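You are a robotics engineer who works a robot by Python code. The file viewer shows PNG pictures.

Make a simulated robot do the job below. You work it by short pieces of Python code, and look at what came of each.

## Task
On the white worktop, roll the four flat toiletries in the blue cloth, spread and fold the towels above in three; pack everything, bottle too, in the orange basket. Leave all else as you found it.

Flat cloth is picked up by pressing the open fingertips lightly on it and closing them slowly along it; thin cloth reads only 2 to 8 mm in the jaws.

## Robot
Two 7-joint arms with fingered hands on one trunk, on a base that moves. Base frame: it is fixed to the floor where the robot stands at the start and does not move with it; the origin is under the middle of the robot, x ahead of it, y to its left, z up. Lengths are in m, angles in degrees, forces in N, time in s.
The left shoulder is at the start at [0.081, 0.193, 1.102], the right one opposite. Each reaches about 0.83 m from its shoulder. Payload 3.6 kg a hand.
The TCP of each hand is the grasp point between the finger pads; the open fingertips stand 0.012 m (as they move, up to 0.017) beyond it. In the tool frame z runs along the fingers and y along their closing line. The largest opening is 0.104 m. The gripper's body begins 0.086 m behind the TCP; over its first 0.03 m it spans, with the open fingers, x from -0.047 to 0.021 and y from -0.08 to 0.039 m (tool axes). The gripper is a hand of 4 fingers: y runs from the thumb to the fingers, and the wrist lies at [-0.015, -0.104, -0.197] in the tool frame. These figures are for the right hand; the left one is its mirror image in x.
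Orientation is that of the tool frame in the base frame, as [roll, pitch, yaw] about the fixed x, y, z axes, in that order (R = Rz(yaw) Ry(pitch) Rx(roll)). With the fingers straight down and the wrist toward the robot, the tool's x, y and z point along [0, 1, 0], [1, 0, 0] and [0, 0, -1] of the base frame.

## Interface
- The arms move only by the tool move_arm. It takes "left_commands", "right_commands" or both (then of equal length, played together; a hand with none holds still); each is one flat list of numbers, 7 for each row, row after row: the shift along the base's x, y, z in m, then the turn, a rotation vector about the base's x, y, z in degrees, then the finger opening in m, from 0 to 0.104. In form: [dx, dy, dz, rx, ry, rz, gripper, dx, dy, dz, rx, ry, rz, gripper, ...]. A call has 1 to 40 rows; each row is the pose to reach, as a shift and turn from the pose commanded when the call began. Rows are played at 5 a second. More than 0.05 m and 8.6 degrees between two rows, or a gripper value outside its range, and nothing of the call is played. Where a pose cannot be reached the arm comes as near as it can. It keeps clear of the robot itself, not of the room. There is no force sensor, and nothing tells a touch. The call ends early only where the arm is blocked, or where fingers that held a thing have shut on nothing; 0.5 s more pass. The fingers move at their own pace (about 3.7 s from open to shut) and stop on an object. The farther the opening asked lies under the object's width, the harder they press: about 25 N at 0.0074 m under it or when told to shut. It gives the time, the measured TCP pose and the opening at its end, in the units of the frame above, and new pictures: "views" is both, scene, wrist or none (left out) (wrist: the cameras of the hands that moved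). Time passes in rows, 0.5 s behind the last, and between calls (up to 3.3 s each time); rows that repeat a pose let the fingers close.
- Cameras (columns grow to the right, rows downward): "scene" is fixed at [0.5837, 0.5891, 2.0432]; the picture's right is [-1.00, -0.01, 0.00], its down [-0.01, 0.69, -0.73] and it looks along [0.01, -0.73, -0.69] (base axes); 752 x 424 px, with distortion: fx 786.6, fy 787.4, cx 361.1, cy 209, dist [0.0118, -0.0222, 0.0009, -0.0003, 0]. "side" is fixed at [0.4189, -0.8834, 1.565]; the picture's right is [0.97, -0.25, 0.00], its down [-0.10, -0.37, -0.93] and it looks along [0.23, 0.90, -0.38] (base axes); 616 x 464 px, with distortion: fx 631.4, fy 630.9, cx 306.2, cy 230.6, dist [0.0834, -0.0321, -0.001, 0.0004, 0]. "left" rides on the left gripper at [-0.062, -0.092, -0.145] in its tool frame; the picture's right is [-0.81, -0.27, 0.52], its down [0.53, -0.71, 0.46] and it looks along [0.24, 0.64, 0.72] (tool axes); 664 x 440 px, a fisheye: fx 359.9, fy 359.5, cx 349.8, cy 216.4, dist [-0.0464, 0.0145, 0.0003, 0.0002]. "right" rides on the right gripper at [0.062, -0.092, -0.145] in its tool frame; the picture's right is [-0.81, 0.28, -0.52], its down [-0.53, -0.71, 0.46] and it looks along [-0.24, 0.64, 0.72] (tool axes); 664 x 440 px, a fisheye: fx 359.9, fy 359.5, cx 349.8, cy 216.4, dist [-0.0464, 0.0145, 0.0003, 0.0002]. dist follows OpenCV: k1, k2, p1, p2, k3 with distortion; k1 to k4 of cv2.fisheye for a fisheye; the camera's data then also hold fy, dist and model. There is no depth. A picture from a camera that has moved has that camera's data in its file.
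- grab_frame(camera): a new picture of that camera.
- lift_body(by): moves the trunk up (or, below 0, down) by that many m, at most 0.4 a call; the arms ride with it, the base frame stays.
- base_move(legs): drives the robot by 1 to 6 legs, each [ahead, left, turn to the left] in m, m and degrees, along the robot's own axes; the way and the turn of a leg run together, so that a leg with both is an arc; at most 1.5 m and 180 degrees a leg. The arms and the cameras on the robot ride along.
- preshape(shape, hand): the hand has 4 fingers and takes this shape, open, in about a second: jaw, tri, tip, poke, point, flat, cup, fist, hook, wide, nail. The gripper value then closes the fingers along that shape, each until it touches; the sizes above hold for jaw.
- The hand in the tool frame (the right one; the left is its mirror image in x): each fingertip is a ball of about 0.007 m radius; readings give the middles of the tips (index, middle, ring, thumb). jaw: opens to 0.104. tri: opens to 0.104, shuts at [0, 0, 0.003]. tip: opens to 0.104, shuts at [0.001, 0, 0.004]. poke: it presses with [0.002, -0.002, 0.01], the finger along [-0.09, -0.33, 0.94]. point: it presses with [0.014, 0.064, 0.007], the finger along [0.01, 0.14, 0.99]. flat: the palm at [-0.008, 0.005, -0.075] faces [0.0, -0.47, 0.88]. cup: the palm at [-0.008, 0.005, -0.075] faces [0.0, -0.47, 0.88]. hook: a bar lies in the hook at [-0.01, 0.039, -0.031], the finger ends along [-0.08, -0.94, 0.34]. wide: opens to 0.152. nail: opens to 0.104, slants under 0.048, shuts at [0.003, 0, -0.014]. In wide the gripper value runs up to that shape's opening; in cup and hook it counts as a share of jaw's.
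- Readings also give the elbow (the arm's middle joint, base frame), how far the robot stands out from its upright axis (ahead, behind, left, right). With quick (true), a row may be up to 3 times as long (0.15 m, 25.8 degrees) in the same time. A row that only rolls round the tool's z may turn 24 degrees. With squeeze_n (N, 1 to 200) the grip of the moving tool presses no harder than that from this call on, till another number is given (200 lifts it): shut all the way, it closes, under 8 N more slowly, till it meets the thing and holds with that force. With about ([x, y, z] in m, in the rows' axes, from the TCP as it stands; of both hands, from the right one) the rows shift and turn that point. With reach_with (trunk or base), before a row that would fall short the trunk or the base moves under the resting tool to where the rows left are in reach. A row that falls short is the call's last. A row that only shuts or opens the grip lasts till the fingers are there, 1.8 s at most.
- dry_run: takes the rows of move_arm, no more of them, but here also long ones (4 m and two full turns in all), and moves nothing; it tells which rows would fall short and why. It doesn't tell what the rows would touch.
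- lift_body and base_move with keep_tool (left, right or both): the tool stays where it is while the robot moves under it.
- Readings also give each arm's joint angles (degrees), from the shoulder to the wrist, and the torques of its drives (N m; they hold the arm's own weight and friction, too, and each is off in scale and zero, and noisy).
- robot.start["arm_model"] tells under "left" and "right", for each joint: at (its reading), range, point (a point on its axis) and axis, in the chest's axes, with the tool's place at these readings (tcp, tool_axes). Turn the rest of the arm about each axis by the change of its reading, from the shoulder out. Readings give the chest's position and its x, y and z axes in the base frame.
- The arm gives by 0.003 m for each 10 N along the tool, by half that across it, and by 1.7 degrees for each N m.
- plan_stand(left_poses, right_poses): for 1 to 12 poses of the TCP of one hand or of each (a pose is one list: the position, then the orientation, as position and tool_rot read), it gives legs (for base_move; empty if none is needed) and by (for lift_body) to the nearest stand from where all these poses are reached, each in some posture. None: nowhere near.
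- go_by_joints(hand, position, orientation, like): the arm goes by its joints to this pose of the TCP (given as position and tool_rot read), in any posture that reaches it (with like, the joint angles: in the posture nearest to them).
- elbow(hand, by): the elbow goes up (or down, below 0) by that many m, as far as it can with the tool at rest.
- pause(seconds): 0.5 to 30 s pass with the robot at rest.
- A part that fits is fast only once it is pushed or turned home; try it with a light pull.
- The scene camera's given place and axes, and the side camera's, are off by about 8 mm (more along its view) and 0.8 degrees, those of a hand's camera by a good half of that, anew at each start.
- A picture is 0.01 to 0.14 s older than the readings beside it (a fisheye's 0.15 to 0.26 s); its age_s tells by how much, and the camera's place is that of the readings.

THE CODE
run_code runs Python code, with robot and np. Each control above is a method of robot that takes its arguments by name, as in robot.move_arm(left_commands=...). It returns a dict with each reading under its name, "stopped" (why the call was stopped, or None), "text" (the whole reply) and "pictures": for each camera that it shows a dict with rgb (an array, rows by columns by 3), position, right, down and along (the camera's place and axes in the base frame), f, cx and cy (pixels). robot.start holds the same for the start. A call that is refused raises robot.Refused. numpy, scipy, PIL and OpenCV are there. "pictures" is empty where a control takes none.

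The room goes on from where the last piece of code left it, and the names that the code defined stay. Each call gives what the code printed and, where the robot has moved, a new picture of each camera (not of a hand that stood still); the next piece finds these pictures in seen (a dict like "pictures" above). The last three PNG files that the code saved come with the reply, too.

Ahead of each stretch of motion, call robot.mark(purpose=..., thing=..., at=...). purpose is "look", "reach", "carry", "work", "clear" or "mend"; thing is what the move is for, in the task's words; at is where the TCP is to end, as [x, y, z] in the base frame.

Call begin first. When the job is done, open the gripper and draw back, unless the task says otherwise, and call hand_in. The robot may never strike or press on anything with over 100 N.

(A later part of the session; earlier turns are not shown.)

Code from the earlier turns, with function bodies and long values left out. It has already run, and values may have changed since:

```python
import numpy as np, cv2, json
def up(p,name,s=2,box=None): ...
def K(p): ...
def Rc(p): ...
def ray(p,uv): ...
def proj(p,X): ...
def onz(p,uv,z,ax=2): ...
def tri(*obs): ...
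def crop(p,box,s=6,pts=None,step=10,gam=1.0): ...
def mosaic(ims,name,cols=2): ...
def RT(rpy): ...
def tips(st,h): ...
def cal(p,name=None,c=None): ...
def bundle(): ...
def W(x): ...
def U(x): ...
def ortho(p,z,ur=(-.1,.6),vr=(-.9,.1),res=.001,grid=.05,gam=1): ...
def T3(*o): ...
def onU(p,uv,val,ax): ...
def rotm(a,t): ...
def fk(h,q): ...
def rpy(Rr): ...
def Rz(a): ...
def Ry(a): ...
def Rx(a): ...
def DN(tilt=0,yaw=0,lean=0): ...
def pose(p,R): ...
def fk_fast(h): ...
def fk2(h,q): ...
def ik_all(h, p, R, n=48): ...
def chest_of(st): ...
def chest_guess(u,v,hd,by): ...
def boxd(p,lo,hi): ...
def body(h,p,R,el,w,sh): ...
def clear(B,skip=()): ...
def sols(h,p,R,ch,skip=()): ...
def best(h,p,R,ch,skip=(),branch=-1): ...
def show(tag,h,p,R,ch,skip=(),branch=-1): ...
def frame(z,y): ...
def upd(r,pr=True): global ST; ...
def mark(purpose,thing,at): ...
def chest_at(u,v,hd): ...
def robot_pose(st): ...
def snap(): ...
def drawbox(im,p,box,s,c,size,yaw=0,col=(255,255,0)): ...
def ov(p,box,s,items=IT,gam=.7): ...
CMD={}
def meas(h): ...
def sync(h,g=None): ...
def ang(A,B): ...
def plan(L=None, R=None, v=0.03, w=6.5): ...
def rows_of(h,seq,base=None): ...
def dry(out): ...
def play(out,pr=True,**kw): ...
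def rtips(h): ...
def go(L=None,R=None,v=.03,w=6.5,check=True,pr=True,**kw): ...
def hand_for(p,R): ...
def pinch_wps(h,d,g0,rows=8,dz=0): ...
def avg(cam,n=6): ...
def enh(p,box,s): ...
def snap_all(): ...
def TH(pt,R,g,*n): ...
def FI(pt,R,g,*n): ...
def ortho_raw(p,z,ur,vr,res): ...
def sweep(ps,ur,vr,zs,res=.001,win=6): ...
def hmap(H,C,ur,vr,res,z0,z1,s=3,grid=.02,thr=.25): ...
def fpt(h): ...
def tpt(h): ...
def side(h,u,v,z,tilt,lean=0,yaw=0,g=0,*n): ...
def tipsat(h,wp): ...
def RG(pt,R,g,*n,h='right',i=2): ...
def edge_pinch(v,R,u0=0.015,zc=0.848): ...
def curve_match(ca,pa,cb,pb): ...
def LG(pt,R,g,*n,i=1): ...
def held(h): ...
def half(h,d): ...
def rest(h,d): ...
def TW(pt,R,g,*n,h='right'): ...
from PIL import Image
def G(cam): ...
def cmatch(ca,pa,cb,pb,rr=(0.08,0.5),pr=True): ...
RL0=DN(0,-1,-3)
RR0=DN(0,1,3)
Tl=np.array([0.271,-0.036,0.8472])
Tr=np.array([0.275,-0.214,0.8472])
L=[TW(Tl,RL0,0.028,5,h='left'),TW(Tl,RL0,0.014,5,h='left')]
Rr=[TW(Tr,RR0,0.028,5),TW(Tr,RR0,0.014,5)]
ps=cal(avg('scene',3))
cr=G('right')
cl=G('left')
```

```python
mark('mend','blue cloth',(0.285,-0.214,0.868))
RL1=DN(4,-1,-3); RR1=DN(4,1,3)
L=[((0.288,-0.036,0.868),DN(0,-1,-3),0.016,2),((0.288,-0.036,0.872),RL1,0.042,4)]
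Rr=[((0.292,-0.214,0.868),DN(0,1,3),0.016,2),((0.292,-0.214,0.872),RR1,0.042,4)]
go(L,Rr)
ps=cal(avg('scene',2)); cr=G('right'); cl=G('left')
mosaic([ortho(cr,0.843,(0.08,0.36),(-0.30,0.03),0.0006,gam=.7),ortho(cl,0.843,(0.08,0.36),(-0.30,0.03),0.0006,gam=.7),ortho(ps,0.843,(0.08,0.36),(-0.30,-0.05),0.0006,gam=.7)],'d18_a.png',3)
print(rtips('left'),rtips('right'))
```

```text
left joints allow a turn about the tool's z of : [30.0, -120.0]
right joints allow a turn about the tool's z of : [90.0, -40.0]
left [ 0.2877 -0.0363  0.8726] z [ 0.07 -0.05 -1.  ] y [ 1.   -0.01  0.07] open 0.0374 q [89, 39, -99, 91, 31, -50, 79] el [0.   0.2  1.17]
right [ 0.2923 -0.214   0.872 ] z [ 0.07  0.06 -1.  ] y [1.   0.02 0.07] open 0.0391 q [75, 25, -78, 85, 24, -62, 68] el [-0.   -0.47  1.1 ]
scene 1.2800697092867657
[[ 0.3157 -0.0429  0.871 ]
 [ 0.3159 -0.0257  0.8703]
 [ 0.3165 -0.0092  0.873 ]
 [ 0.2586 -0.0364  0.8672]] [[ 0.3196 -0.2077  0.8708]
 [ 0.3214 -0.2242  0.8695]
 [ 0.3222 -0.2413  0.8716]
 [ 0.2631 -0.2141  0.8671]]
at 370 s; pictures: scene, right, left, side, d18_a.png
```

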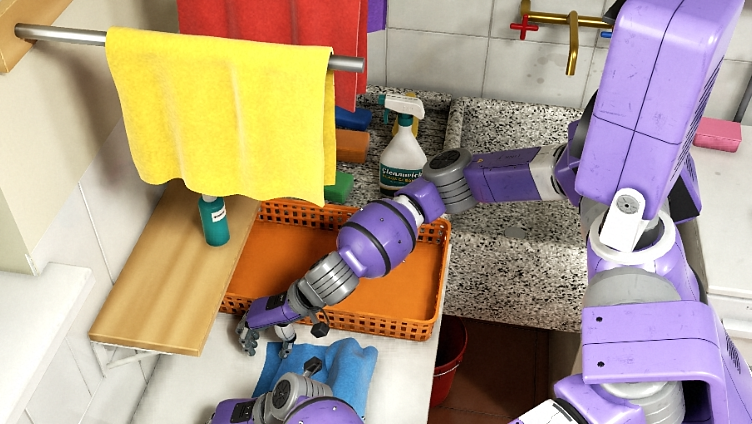

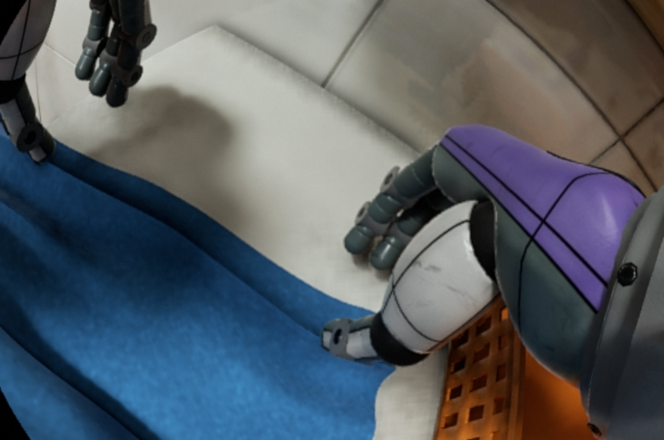

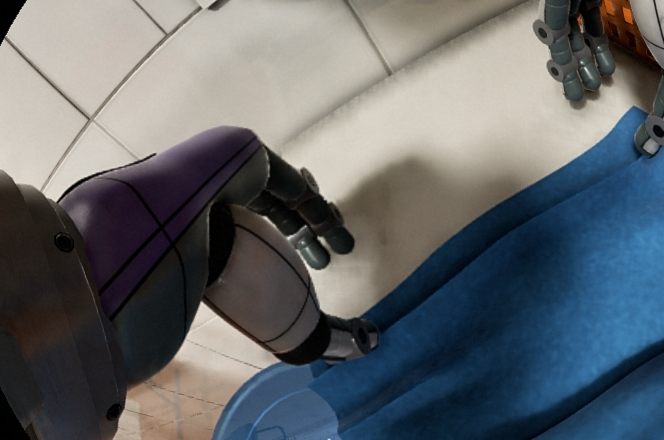

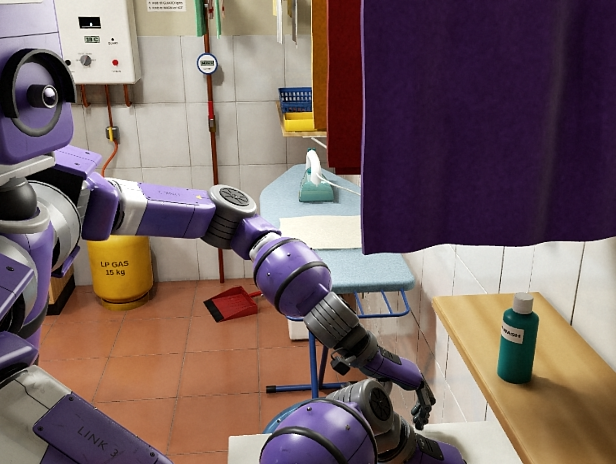

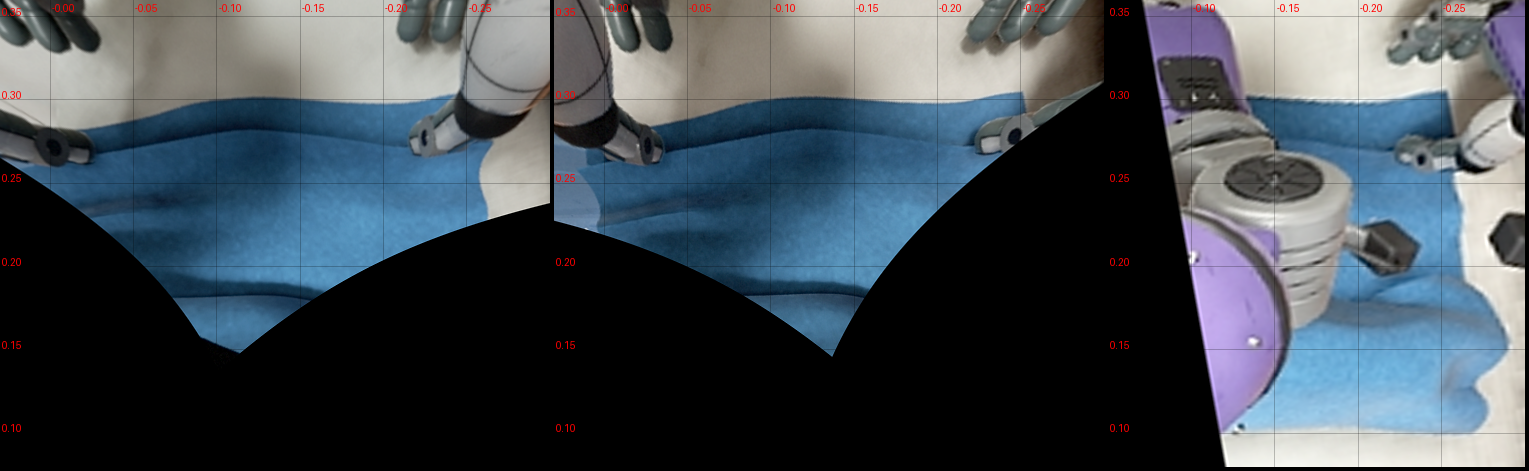

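```python
Tl=np.array([0.246,-0.036,0.845]); Tr=np.array([0.255,-0.214,0.845])
def RLx(t): return DN(t,-1,-1)
def RRx(t): return DN(t,1,1)
L=[TW(Tl+[0,0,0.018],RLx(2),0.040,2,h='left'),TW(Tl,RLx(1.8),0.038,3,h='left')]
Rr=[TW(Tr+[0,0,0.018],RRx(2),0.042,2),TW(Tr,RRx(1.8),0.042,3)]
L+=[TW(Tl,RLx(2.2),0.026,4,h='left'),TW(Tl,RLx(3),0.016,3,h='left')]
Rr+=[TW(Tr,RRx(2.2),0.028,4),TW(Tr,RRx(3),0.017,3)]
mark('work','blue cloth',Rr[-1][0])
go(L,Rr,squeeze_n=15)
print(rtips('left'),rtips('right'))
cr=G('right'); cl=G('left')
mosaic([crop(cl,(250,170,450,380),3.5,gam=.6),crop(cr,(0,20,210,220),3.5,gam=.6),crop(cl,(480,20,664,200),4,gam=.6),crop(cr,(250,190,440,370),4,gam=.6)],'d19_a.png',2)
```

```text
left joints allow a turn about the tool's z of : [40.0, -120.0]
right joints allow a turn about the tool's z of : [90.0, -50.0]
left [ 0.2621 -0.0363  0.8508] z [ 0.05 -0.02 -1.  ] y [ 1.   -0.02  0.05] open 0.0139 q [87, 39, -100, 94, 27, -53, 82] el [-0.    0.2   1.16]
right [ 0.2715 -0.2129  0.8508] z [ 0.05  0.02 -1.  ] y [1.   0.02 0.05] open 0.0174 q [73, 25, -80, 87, 22, -64, 71] el [-0.   -0.47  1.09]
[[ 0.2723 -0.0421  0.8479]
 [ 0.274  -0.0253  0.8481]
 [ 0.273  -0.0084  0.8506]
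 [ 0.2557 -0.0383  0.8511]] [[ 0.2825 -0.206   0.8494]
 [ 0.2859 -0.2243  0.8487]
 [ 0.2838 -0.24    0.8495]
 [ 0.2659 -0.212   0.8512]]
at 373 s; pictures: scene, right, left, side, d19_a.png
```

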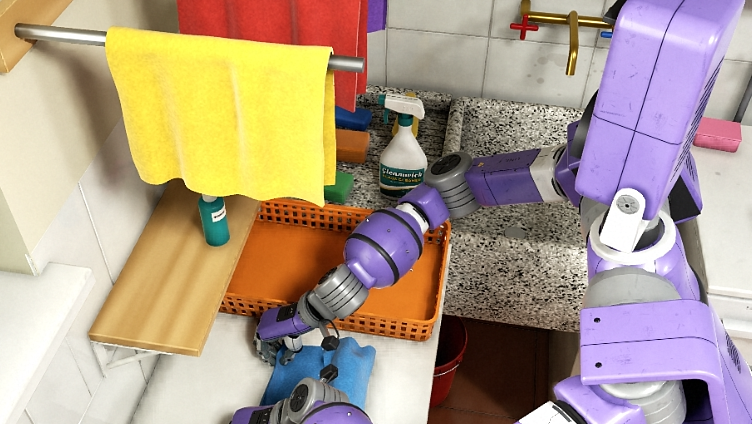

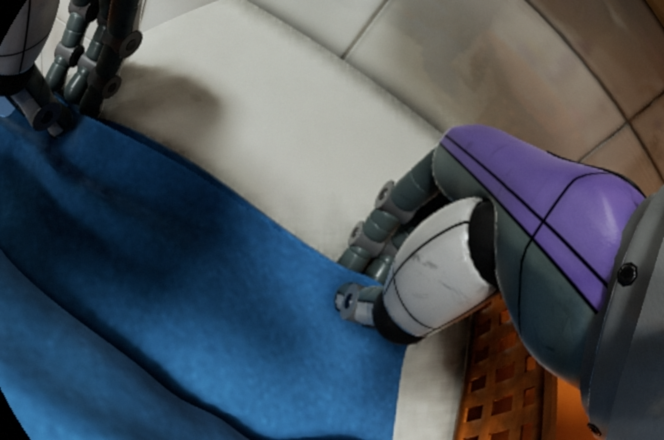

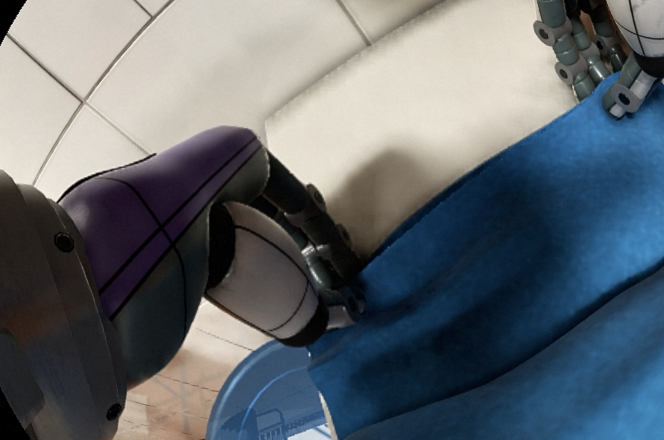

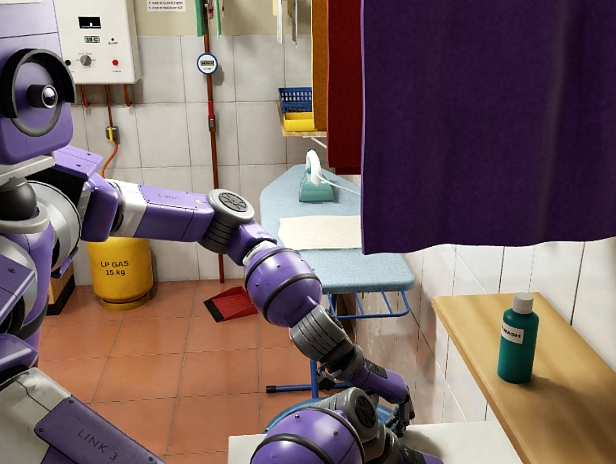

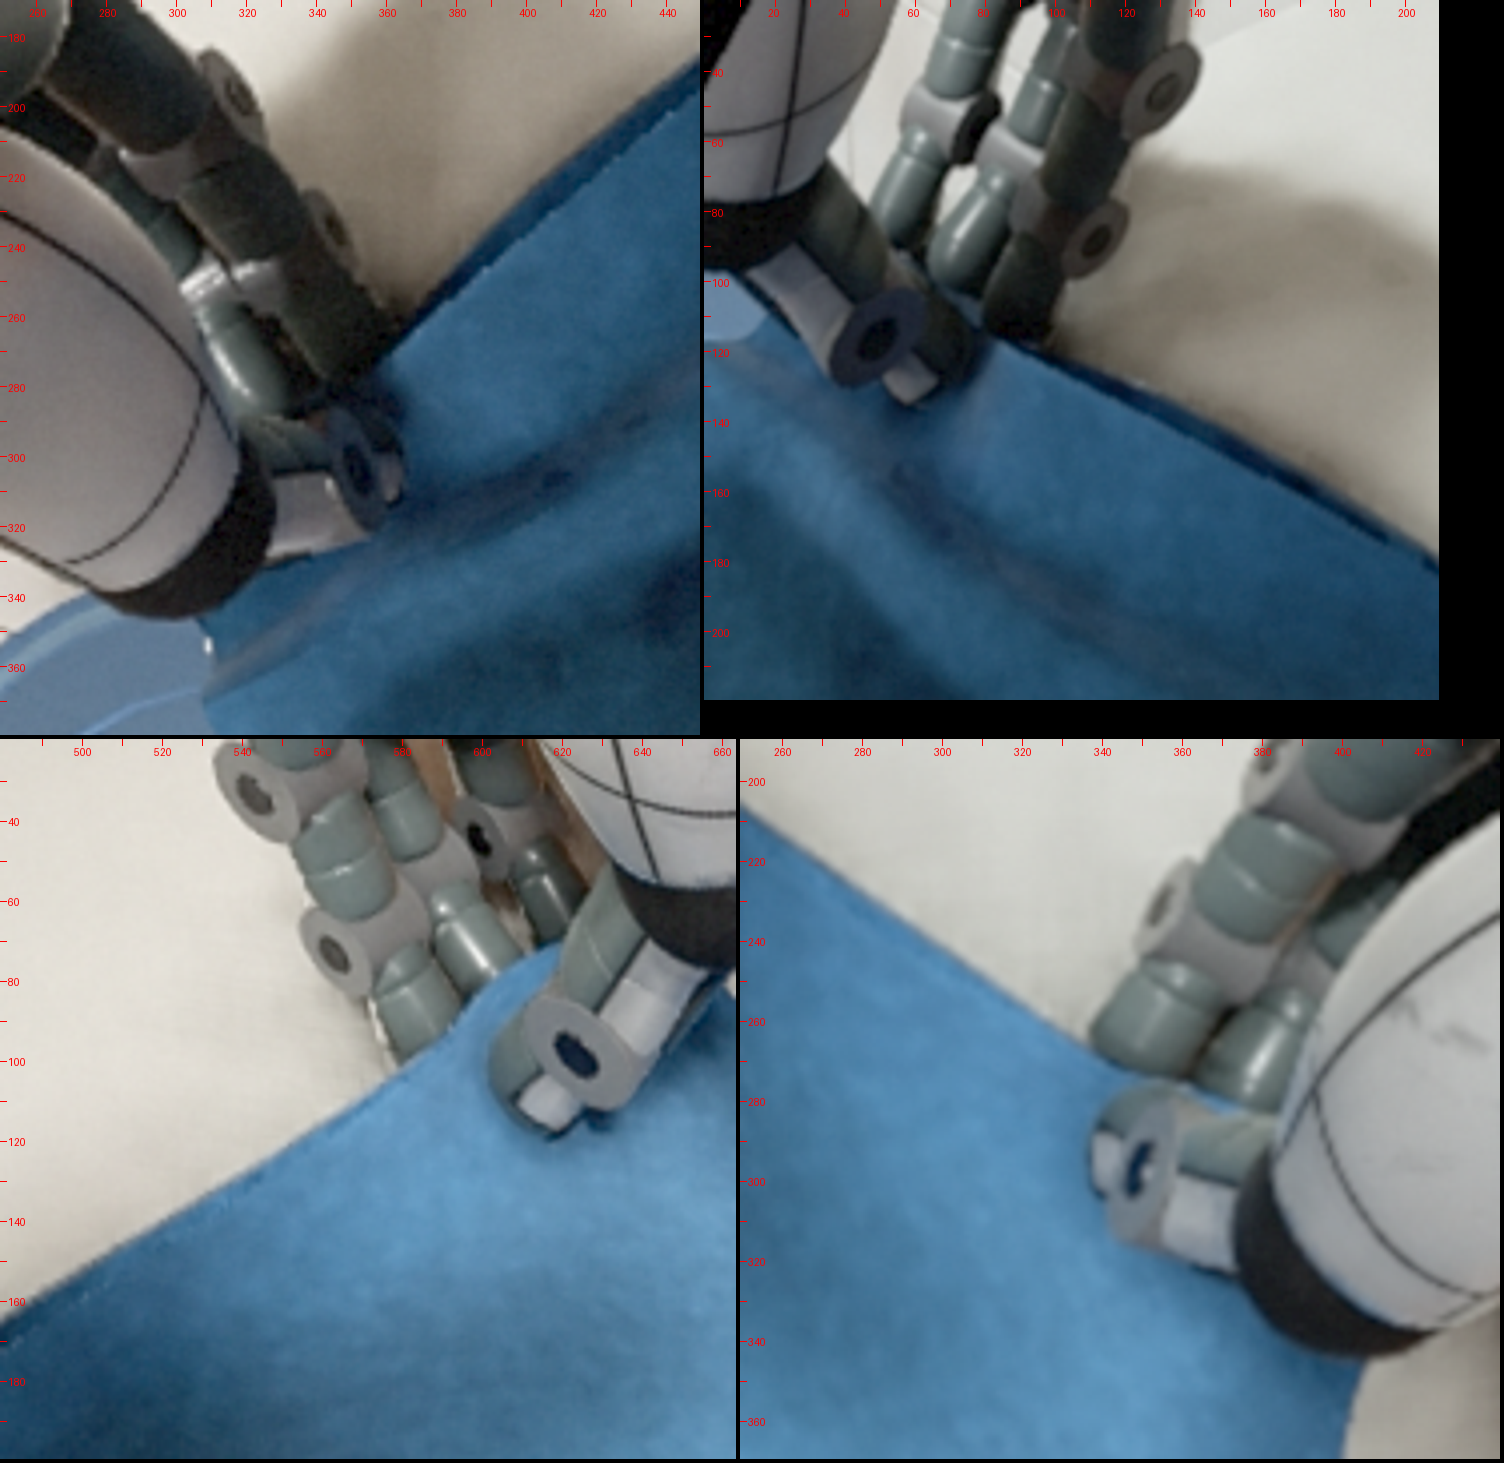

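```python
pl0=np.array(CMD['left'][0]); pr0=np.array(CMD['right'][0])
L=[(pl0+[0.001,0,0.001],None,0,1),(None,None,0,2),(pl0+[0.0,0,0.02],None,0,3)]
Rr=[(pr0+[0.002,0,0.001],None,0,1),(None,None,0,2),(pr0+[0.0,0,0.02],None,0,3)]
go(L,Rr,squeeze_n=15)
print(rtips('left'),rtips('right'),held('left'),held('right'))
cr=G('right'); cl=G('left')
mosaic([crop(cl,(250,170,450,380),3.5,gam=.6),crop(cr,(0,20,210,220),3.5,gam=.6),crop(cl,(480,20,664,200),4,gam=.6),crop(cr,(250,190,440,370),4,gam=.6)],'d20_a.png',2)
```

```text
left joints allow a turn about the tool's z of : [40.0, -130.0]
right joints allow a turn about the tool's z of : [100.0, -50.0]
left [ 0.2616 -0.0363  0.8686] z [ 0.05 -0.02 -1.  ] y [ 1.   -0.02  0.05] open 0.007 q [88, 41, -100, 97, 29, -55, 81] el [-0.    0.21  1.17]
right [ 0.2711 -0.2139  0.8691] z [ 0.05  0.02 -1.  ] y [1.   0.02 0.05] open 0.0046 q [74, 26, -79, 89, 23, -66, 70] el [-0.   -0.47  1.1 ]
[[ 0.2702 -0.0434  0.8659]
 [ 0.2712 -0.0262  0.8664]
 [ 0.2669 -0.01    0.8672]
 [ 0.2556 -0.0369  0.8679]] [[ 0.2804 -0.2091  0.8659]
 [ 0.2803 -0.225   0.8658]
 [ 0.2756 -0.2419  0.8674]
 [ 0.2651 -0.2144  0.8678]] 0.0149 0.015
at 375 s; pictures: scene, right, left, side, d20_a.png
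```

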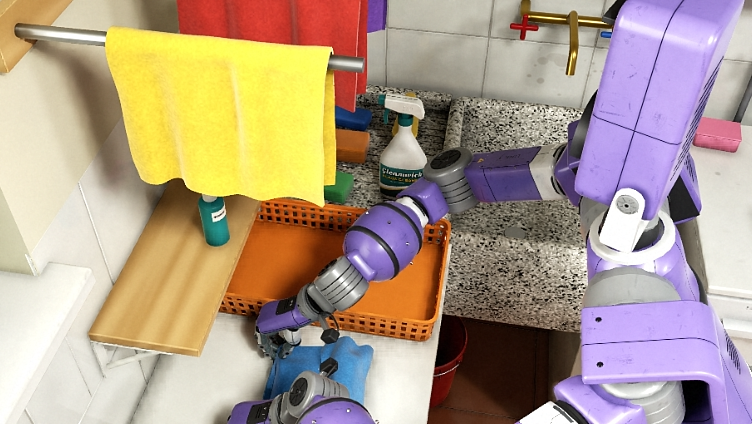

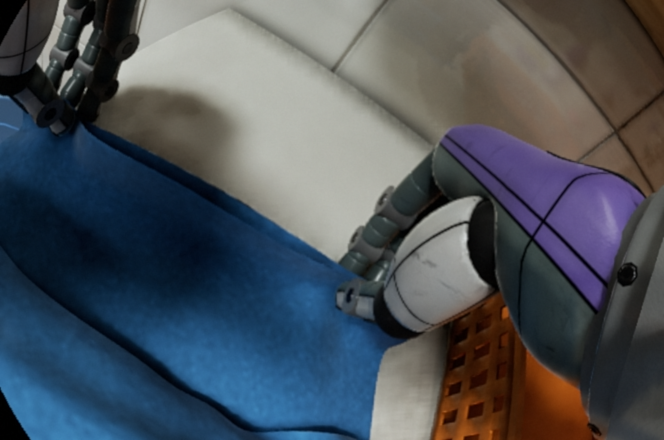

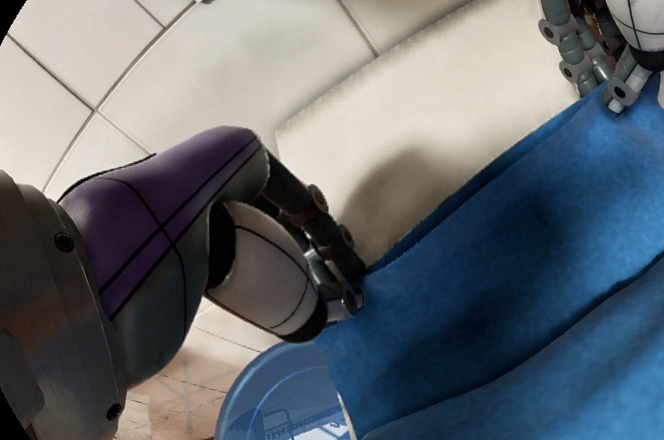

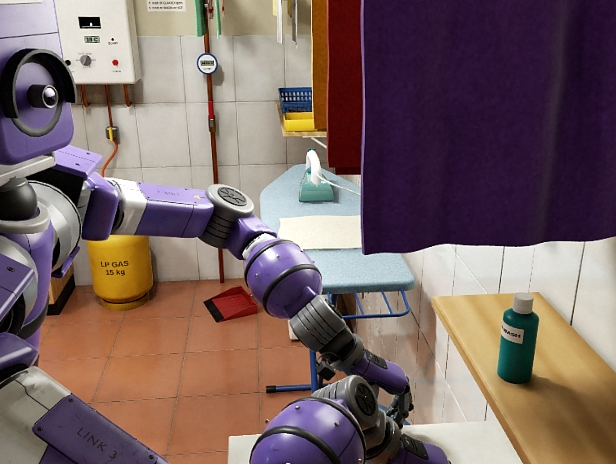

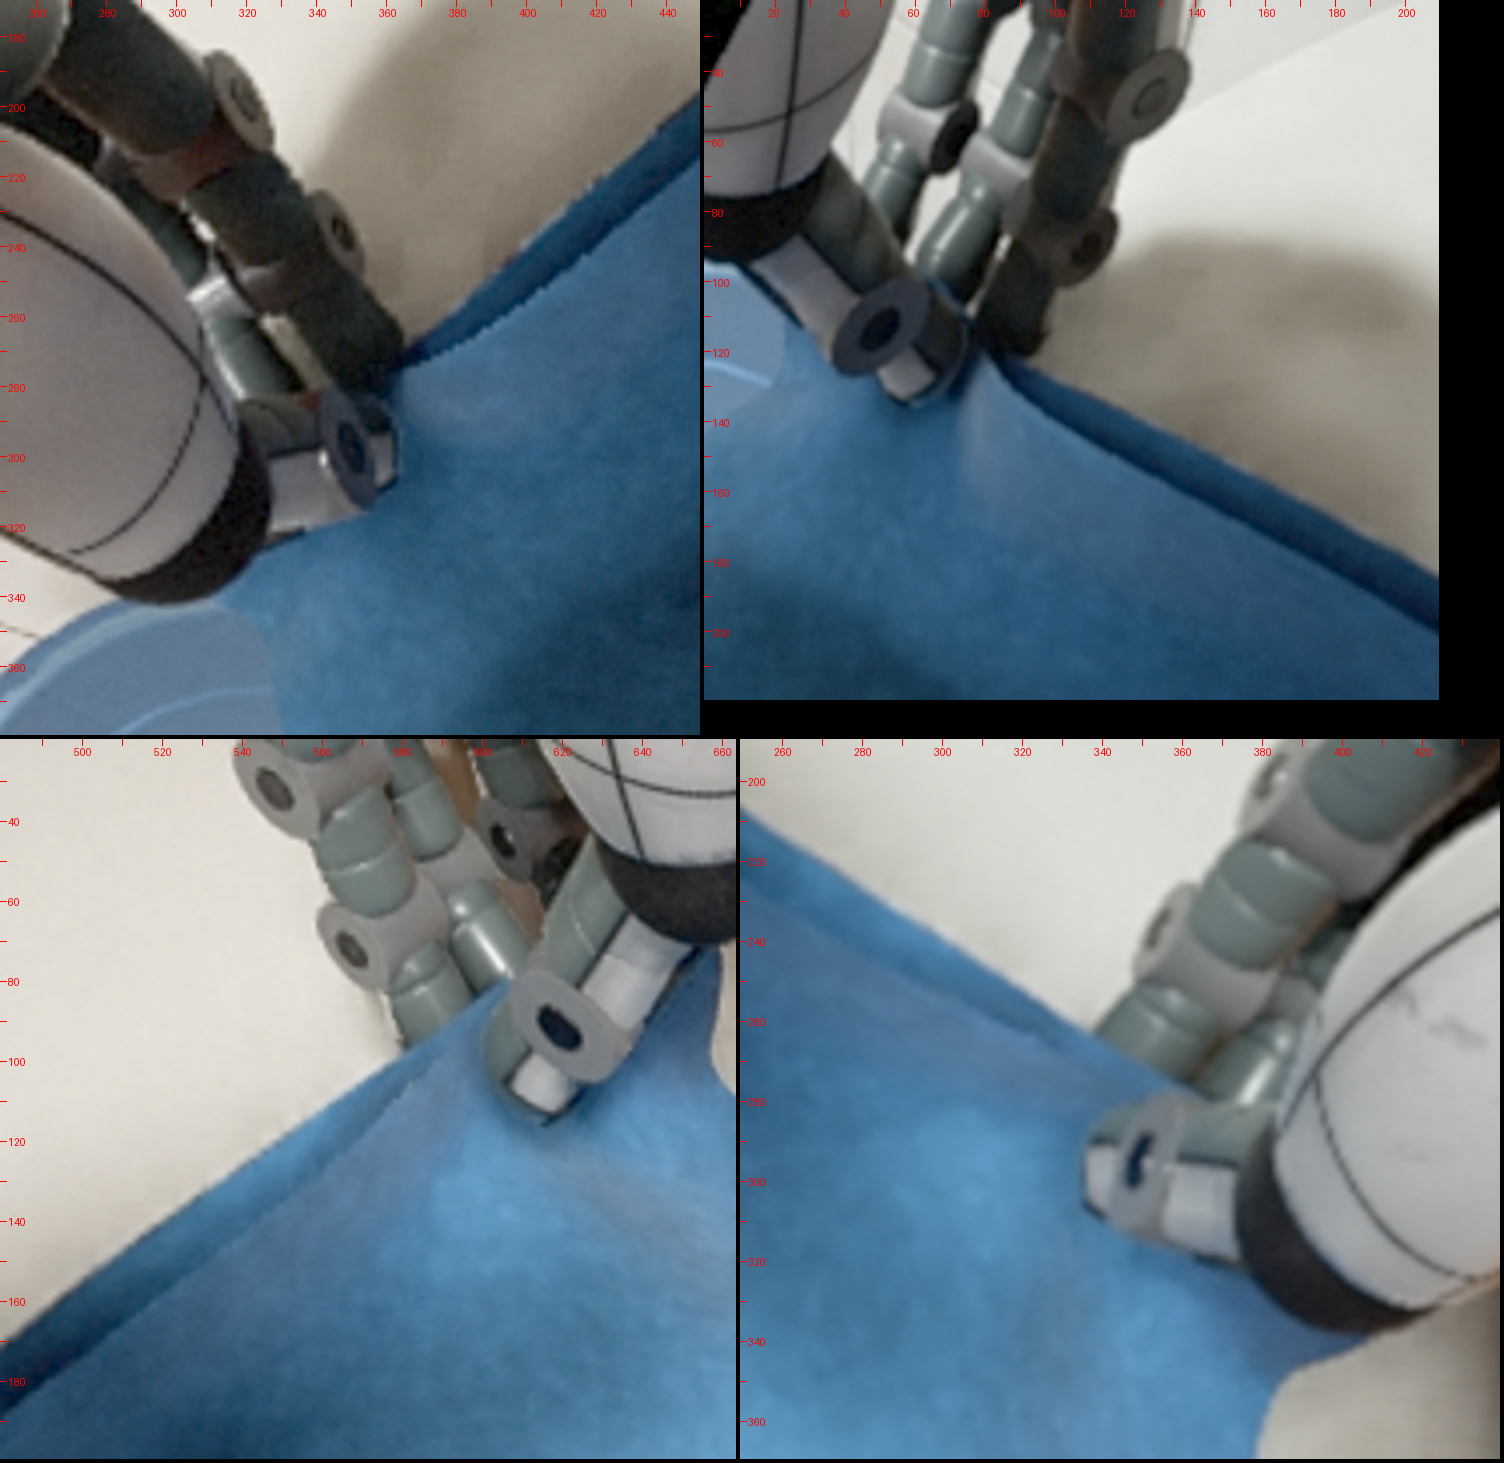

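```python
P=[(0.258,0.896,10,1,1),(0.233,0.927,22,2,3),(0.195,0.946,35,2,5),(0.155,0.949,45,2,7)]
vl=[-0.036,-0.037,-0.038,-0.039]; vr=[-0.215,-0.217,-0.218,-0.219]
L=[side('left',u,v,z,t,ln,yw,0) for (u,z,t,ln,yw),v in zip(P,vl)]
Rr=[side('right',u+d,v,z,t,ln,yw,0) for (u,z,t,ln,yw),v,d in zip(P,vr,[0.006,0.003,0,0])]
mark('work','blue cloth',(0.096,-0.219,0.882))
go(L,Rr,v=0.02,w=6)
print(held('right'),held('left'))
cr=G('right'); cl=G('left'); ps=cal(avg('scene',2))
mosaic([crop(ps,(260,310,440,424),6,gam=.8)],'d21_b.png',1)
```

```text
left joints allow a turn about the tool's z of : [100.0, -140.0]
right joints allow a turn about the tool's z of : [120.0, -120.0]
left [ 0.1548 -0.0388  0.9493] z [ 0.69 -0.13 -0.71] y [ 0.7  -0.09  0.71] open 0.0058 q [69, 57, -105, 129, -46, -74, 110] el [-0.1   0.27  1.13]
right [ 0.1549 -0.219   0.9485] z [ 0.69  0.12 -0.71] y [0.7  0.09 0.7 ] open 0.0049 q [57, 42, -91, 126, -44, -77, 95] el [-0.09 -0.55  1.06]
0.0148 0.014
scene 1.2886756908202863
at 378 s; pictures: scene, right, left, side, d21_b.png
```

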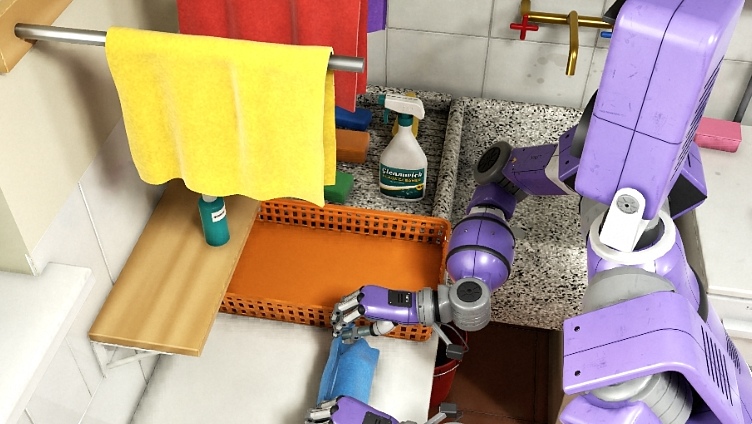

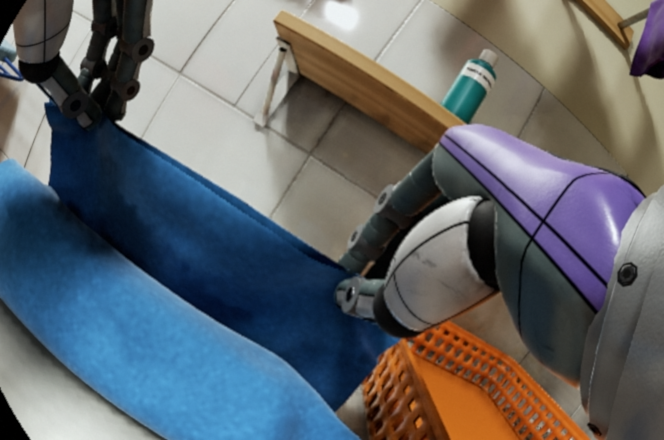

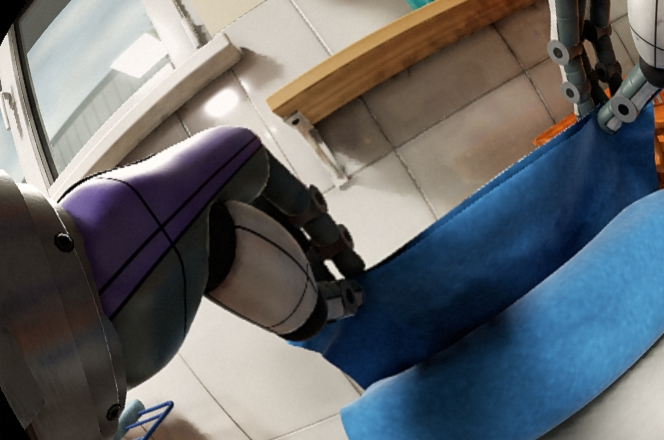

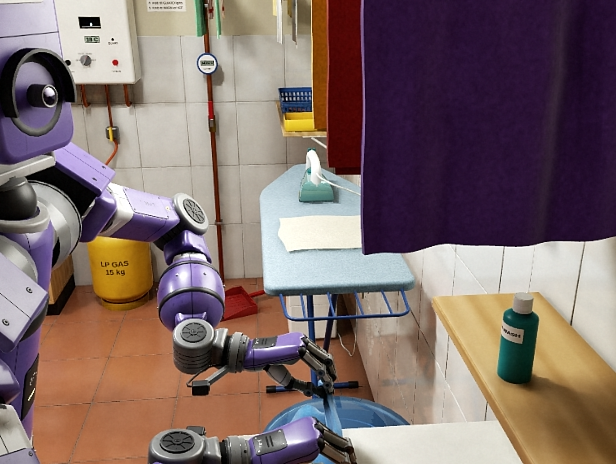

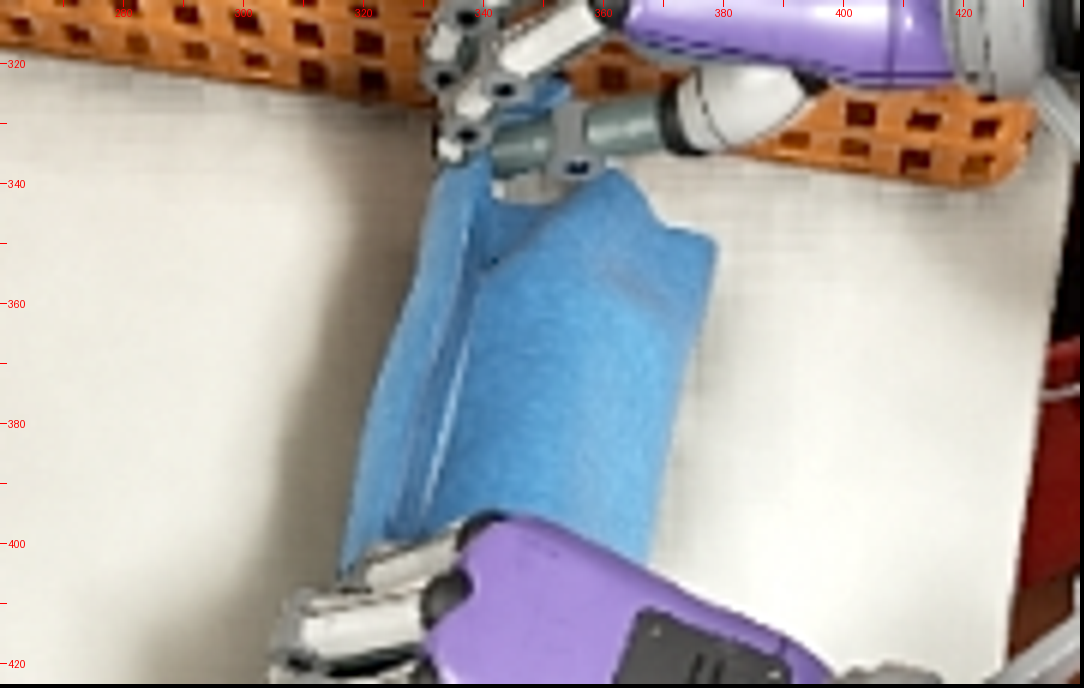

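```python
mosaic([ortho(ps,0.85,(0.06,0.22),(-0.32,-0.05),0.0004),ortho(ps,0.9,(0.06,0.22),(-0.30,-0.03),0.0004)],'d22_a.png',2)
# hull overlays in wrist cams
from PIL import ImageDraw
def drawpts(p,lines,box=None,s=2,gam=0.7):
    im=np.uint8(255*(np.clip(p['rgb'],0,255)/255.)**gam); im=Image.fromarray(im)
    if box is None: box=(0,0,im.size[0],im.size[1])
    im=im.crop(box).resize((int((box[2]-box[0])*s),int((box[3]-box[1])*s)),Image.BICUBIC); d=ImageDraw.Draw(im)
    cols=['yellow','red','lime','magenta','cyan','white','orange']
    for k,ln in enumerate(lines):
        ln=np.array(ln,float); 
        pts=np.concatenate([np.linspace(ln[i],ln[i+1],12) for i in range(len(ln)-1)]) if len(ln)>1 else ln
        q=(proj(p,W(pts))+0.5-np.array(box[:2]))*s
        if len(q)>1: d.line([tuple(x) for x in q],fill=cols[k%7],width=1)
        else: d.ellipse([q[0][0]-3,q[0][1]-3,q[0][0]+3,q[0][1]+3],outline=cols[k%7])
    return im
lines=[[(0.14,0,0.897),(0.14,-0.26,0.897)],[(0.098,0,0.85),(0.098,-0.26,0.85)],[(0.14,0,0.907),(0.14,-0.26,0.907)],[(0.173,-0.002,0.843),(0.173,-0.002,0.868),(0.157,-0.002,0.947)],[(0.173,-0.26,0.843),(0.173,-0.26,0.868),(0.157,-0.26,0.947)]]
mosaic([drawpts(cr,lines,(0,60,430,440),1.8),drawpts(cl,lines,(260,60,664,440),1.8)],'d22_b.png',2)
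```

```text
at 378 s; pictures: d22_a.png, d22_b.png
```

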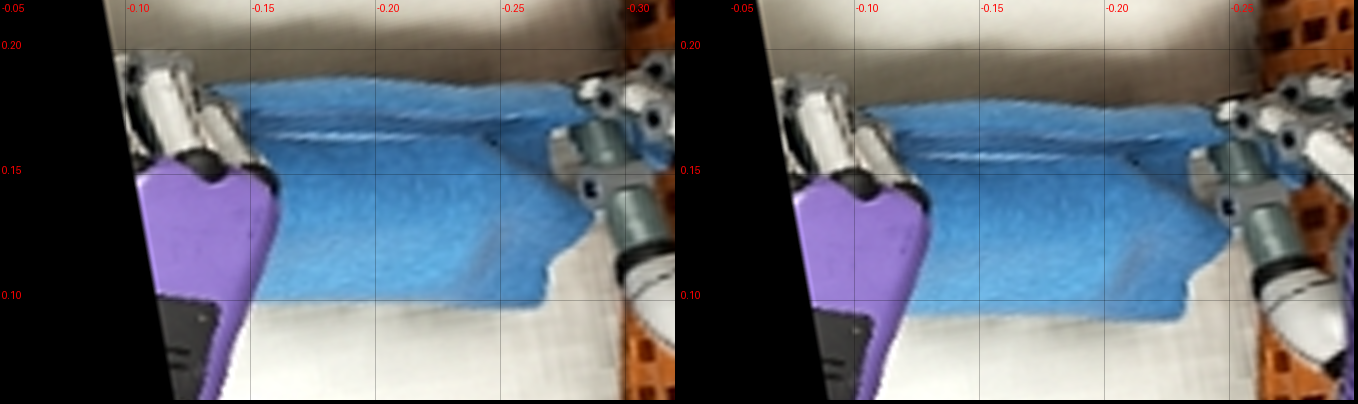

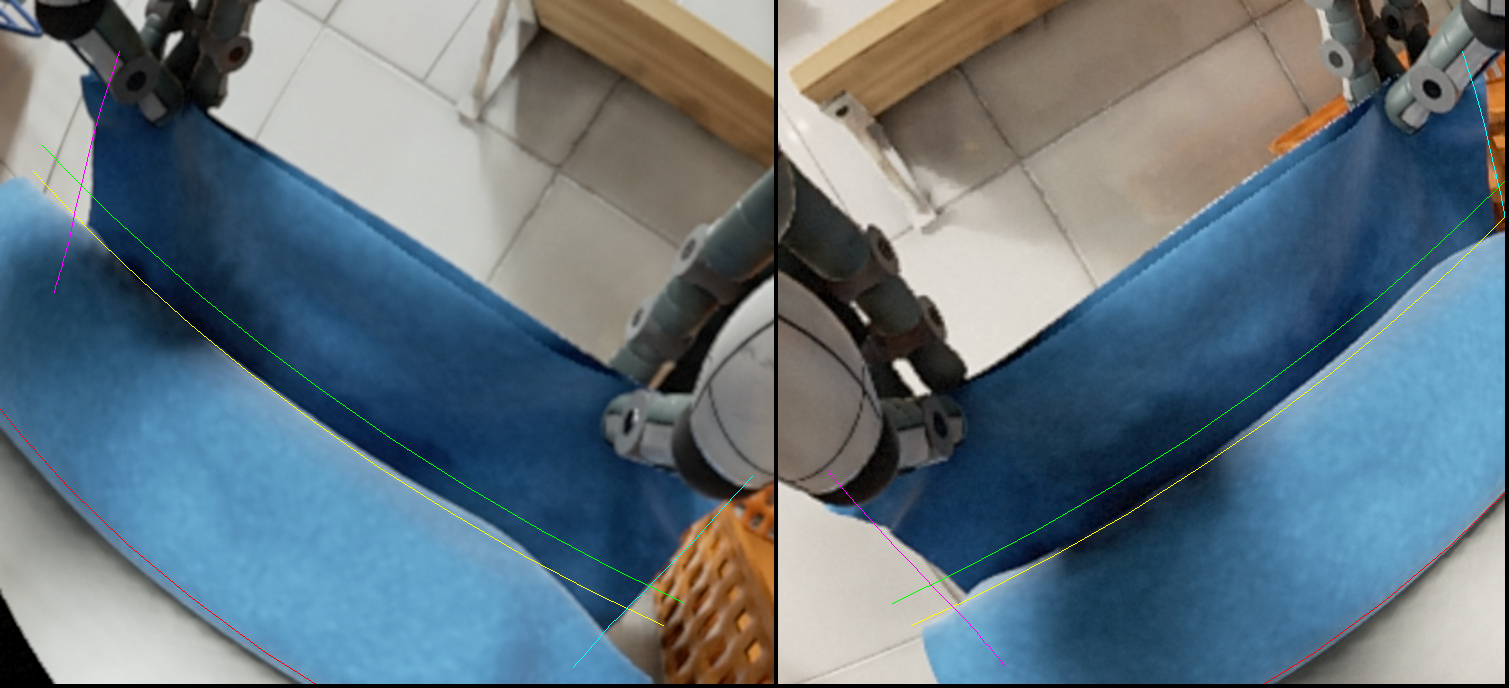

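```python
pd=cal(avg('side',4))
lines=[[(0.173,-0.005,0.843),(0.173,-0.005,0.868),(0.157,-0.005,0.947)],[(0.173,-0.04,0.843),(0.173,-0.04,0.868),(0.157,-0.04,0.947)],[(0.19,-0.005,0.843),(0.19,-0.005,0.868),(0.157,-0.005,0.947)]]
mosaic([drawpts(pd,lines,(285,360,375,464),8,0.7),drawpts(pd,[],(285,360,375,464),8,0.7)],'d23_a.png',2)
```

```text
side 1.2511627201821167
at 378 s; pictures: d23_a.png
```

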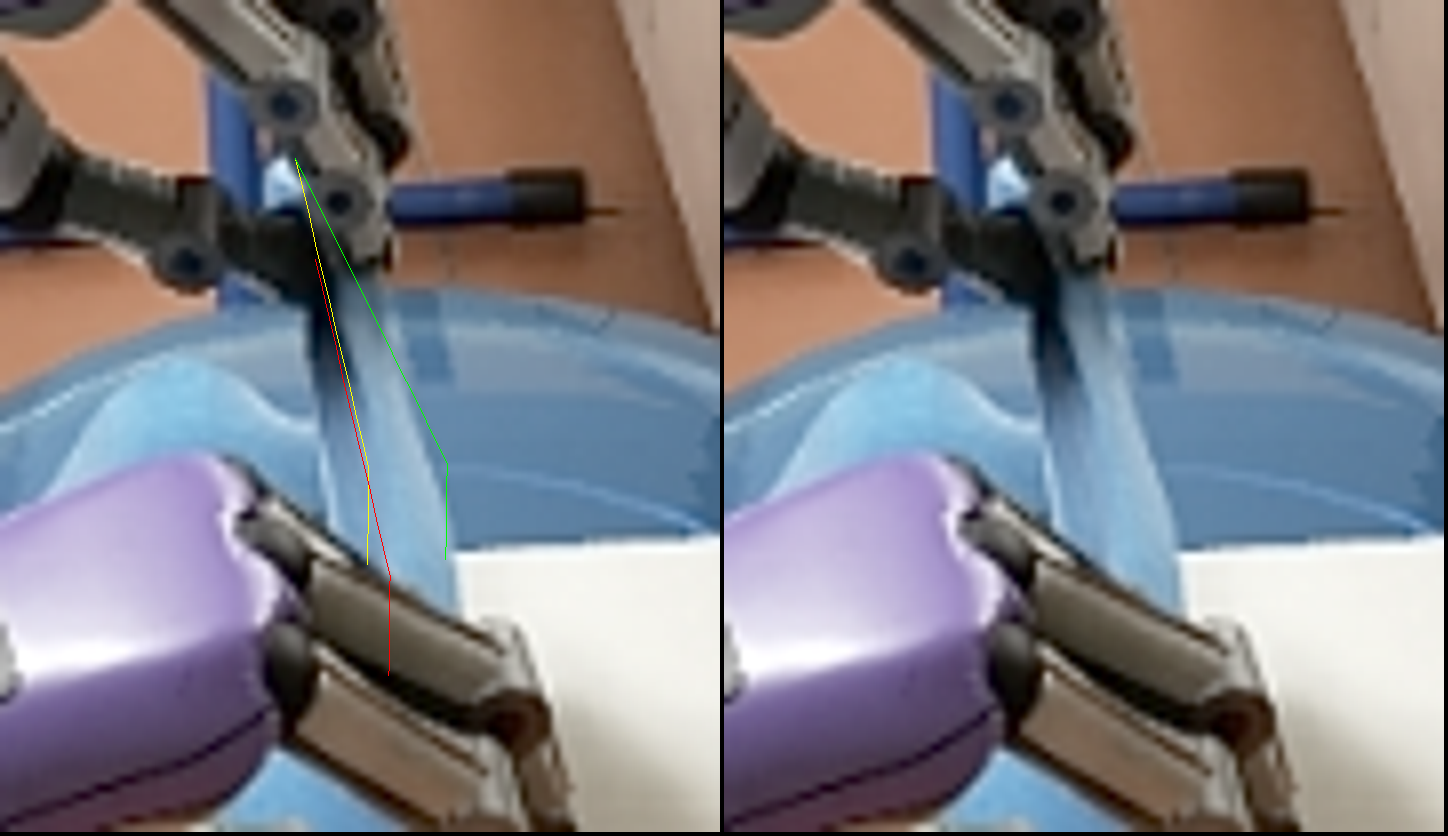

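```python
P=[(0.123,0.936,48,2,8),(0.104,0.917,50,2,8),(0.098,0.899,50,2,8),(0.098,0.888,50,2,8)]
L=[side('left',u,-0.040,z,t,ln,yw,0,2) for (u,z,t,ln,yw) in P]
Rr=[side('right',u,-0.2185,z,t,ln,yw,0,2) for (u,z,t,ln,yw) in P]
go(L,Rr,v=0.02,w=6)
print(held('right'),held('left'))
cr=G('right'); cl=G('left'); ps=cal(avg('scene',2))
mosaic([ortho(ps,0.85,(0.04,0.22),(-0.32,-0.05),0.0004),ortho(ps,0.895,(0.04,0.22),(-0.30,-0.03),0.0004)],'d24_a.png',2)
```

```text
left joints allow a turn about the tool's z of : [110.0, -170.0]
right joints allow a turn about the tool's z of : [140.0, -290.0]
left [ 0.0977 -0.0408  0.89  ] z [ 0.76 -0.14 -0.64] y [ 0.63 -0.09  0.77] open 0.0055 q [57, 53, -111, 120, -66, -82, 118] el [-0.12  0.26  1.09]
right [ 0.0979 -0.2188  0.8883] z [ 0.75  0.14 -0.64] y [0.64 0.09 0.77] open 0.0049 q [47, 41, -98, 118, -65, -79, 106] el [-0.13 -0.54  1.03]
0.0148 0.0145
scene 1.2858917101565637
at 380 s; pictures: scene, right, left, side, d24_a.png
```

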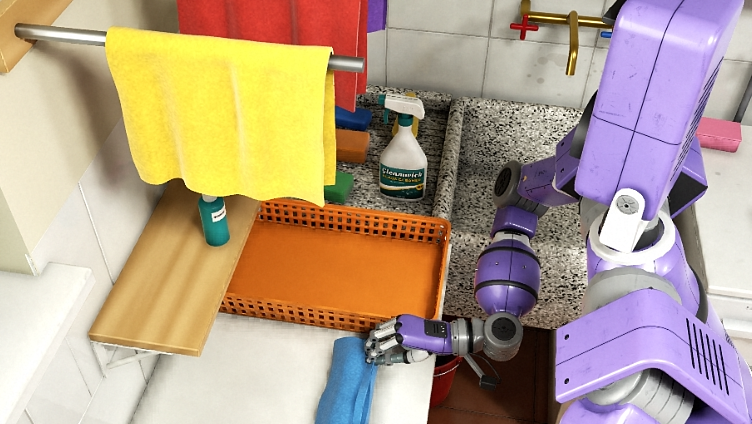

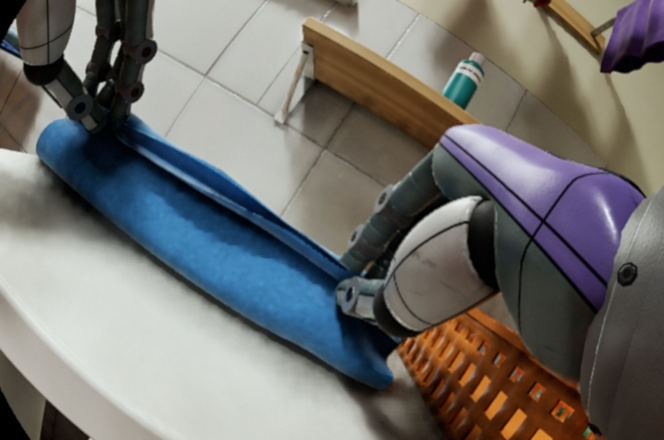

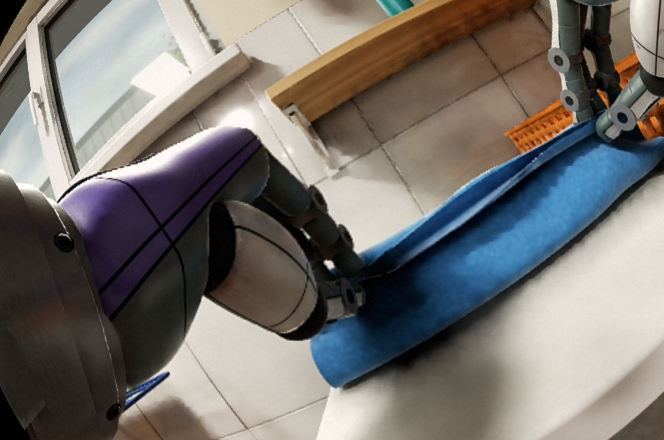

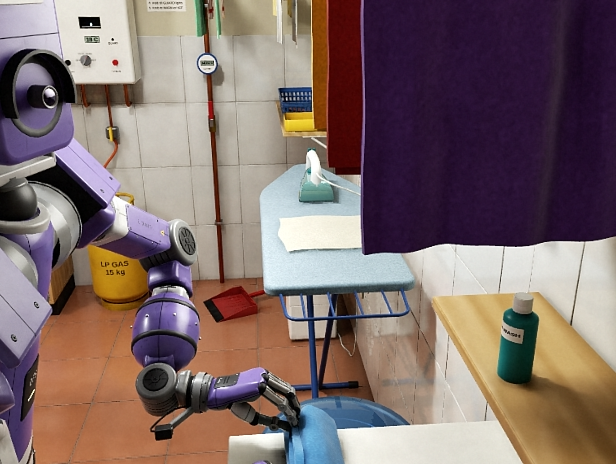

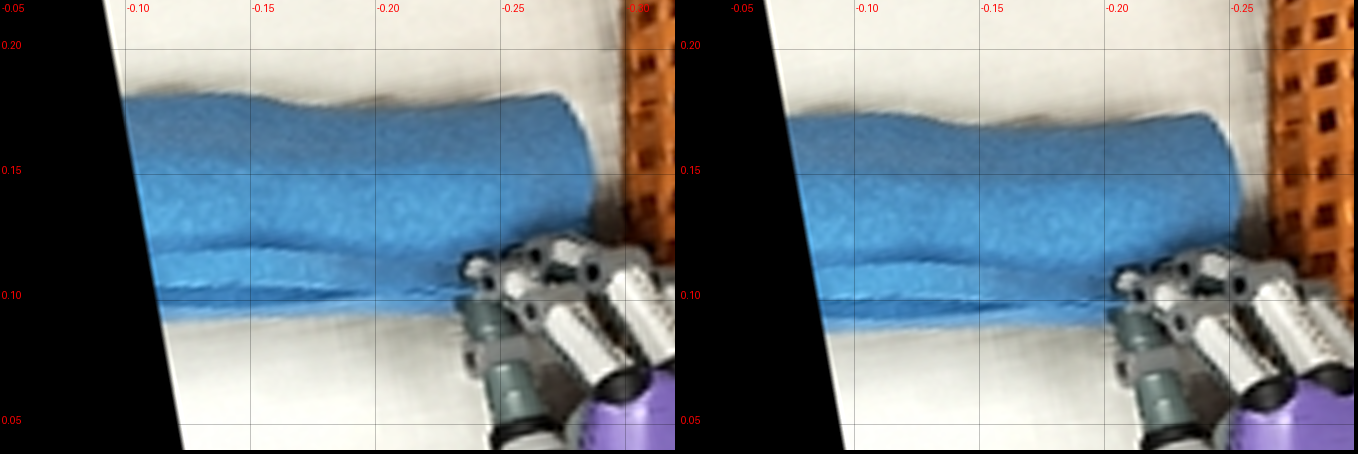

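```python
L=[side('left',0.094,-0.040,0.876,50,2,8,0,4)]
Rr=[side('right',0.094,-0.2185,0.876,50,2,8,0,4)]
mark('work','blue cloth',Rr[-1][0])
go(L,Rr)
print(held('right'),held('left')); print(rtips('left'),rtips('right'))
cr=G('right'); cl=G('left'); ps=cal(avg('scene',2)); pd=cal(avg('side',2))
mosaic([ortho(ps,0.85,(0.04,0.22),(-0.32,-0.05),0.0004),drawpts(pd,[[(0.106,-0.01,0.842),(0.105,-0.01,0.853),(0.118,-0.01,0.889),(0.124,-0.01,0.895),(0.14,-0.01,0.895),(0.146,-0.01,0.89),(0.168,-0.01,0.866),(0.17,-0.01,0.842)]],(265,385,365,464),7,0.7)],'d25_a.png',2)
```

```text
left joints allow a turn about the tool's z of : [110.0, -160.0]
right joints allow a turn about the tool's z of : [140.0, -280.0]
left [ 0.0929 -0.0408  0.8806] z [ 0.76 -0.14 -0.63] y [ 0.63 -0.09  0.77] open 0.0058 q [56, 52, -111, 118, -68, -83, 119] el [-0.12  0.25  1.08]
right [ 0.0947 -0.2182  0.8765] z [ 0.75  0.14 -0.64] y [0.64 0.09 0.77] open 0.0049 q [46, 40, -98, 115, -66, -79, 107] el [-0.13 -0.54  1.03]
  off left [-0.0011 -0.0008  0.0046] 0.8
0.0151 0.015
[[ 0.1012 -0.0482  0.8856]
 [ 0.1025 -0.0312  0.8854]
 [ 0.1031 -0.0134  0.8837]
 [ 0.0908 -0.0412  0.8749]] [[ 0.103  -0.2093  0.8818]
 [ 0.1055 -0.2274  0.8808]
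 [ 0.1019 -0.2456  0.8779]
 [ 0.0919 -0.2172  0.8718]]
scene 1.2834704937775994
side 1.250069973130318
at 382 s; pictures: scene, right, left, side, d25_a.png
```

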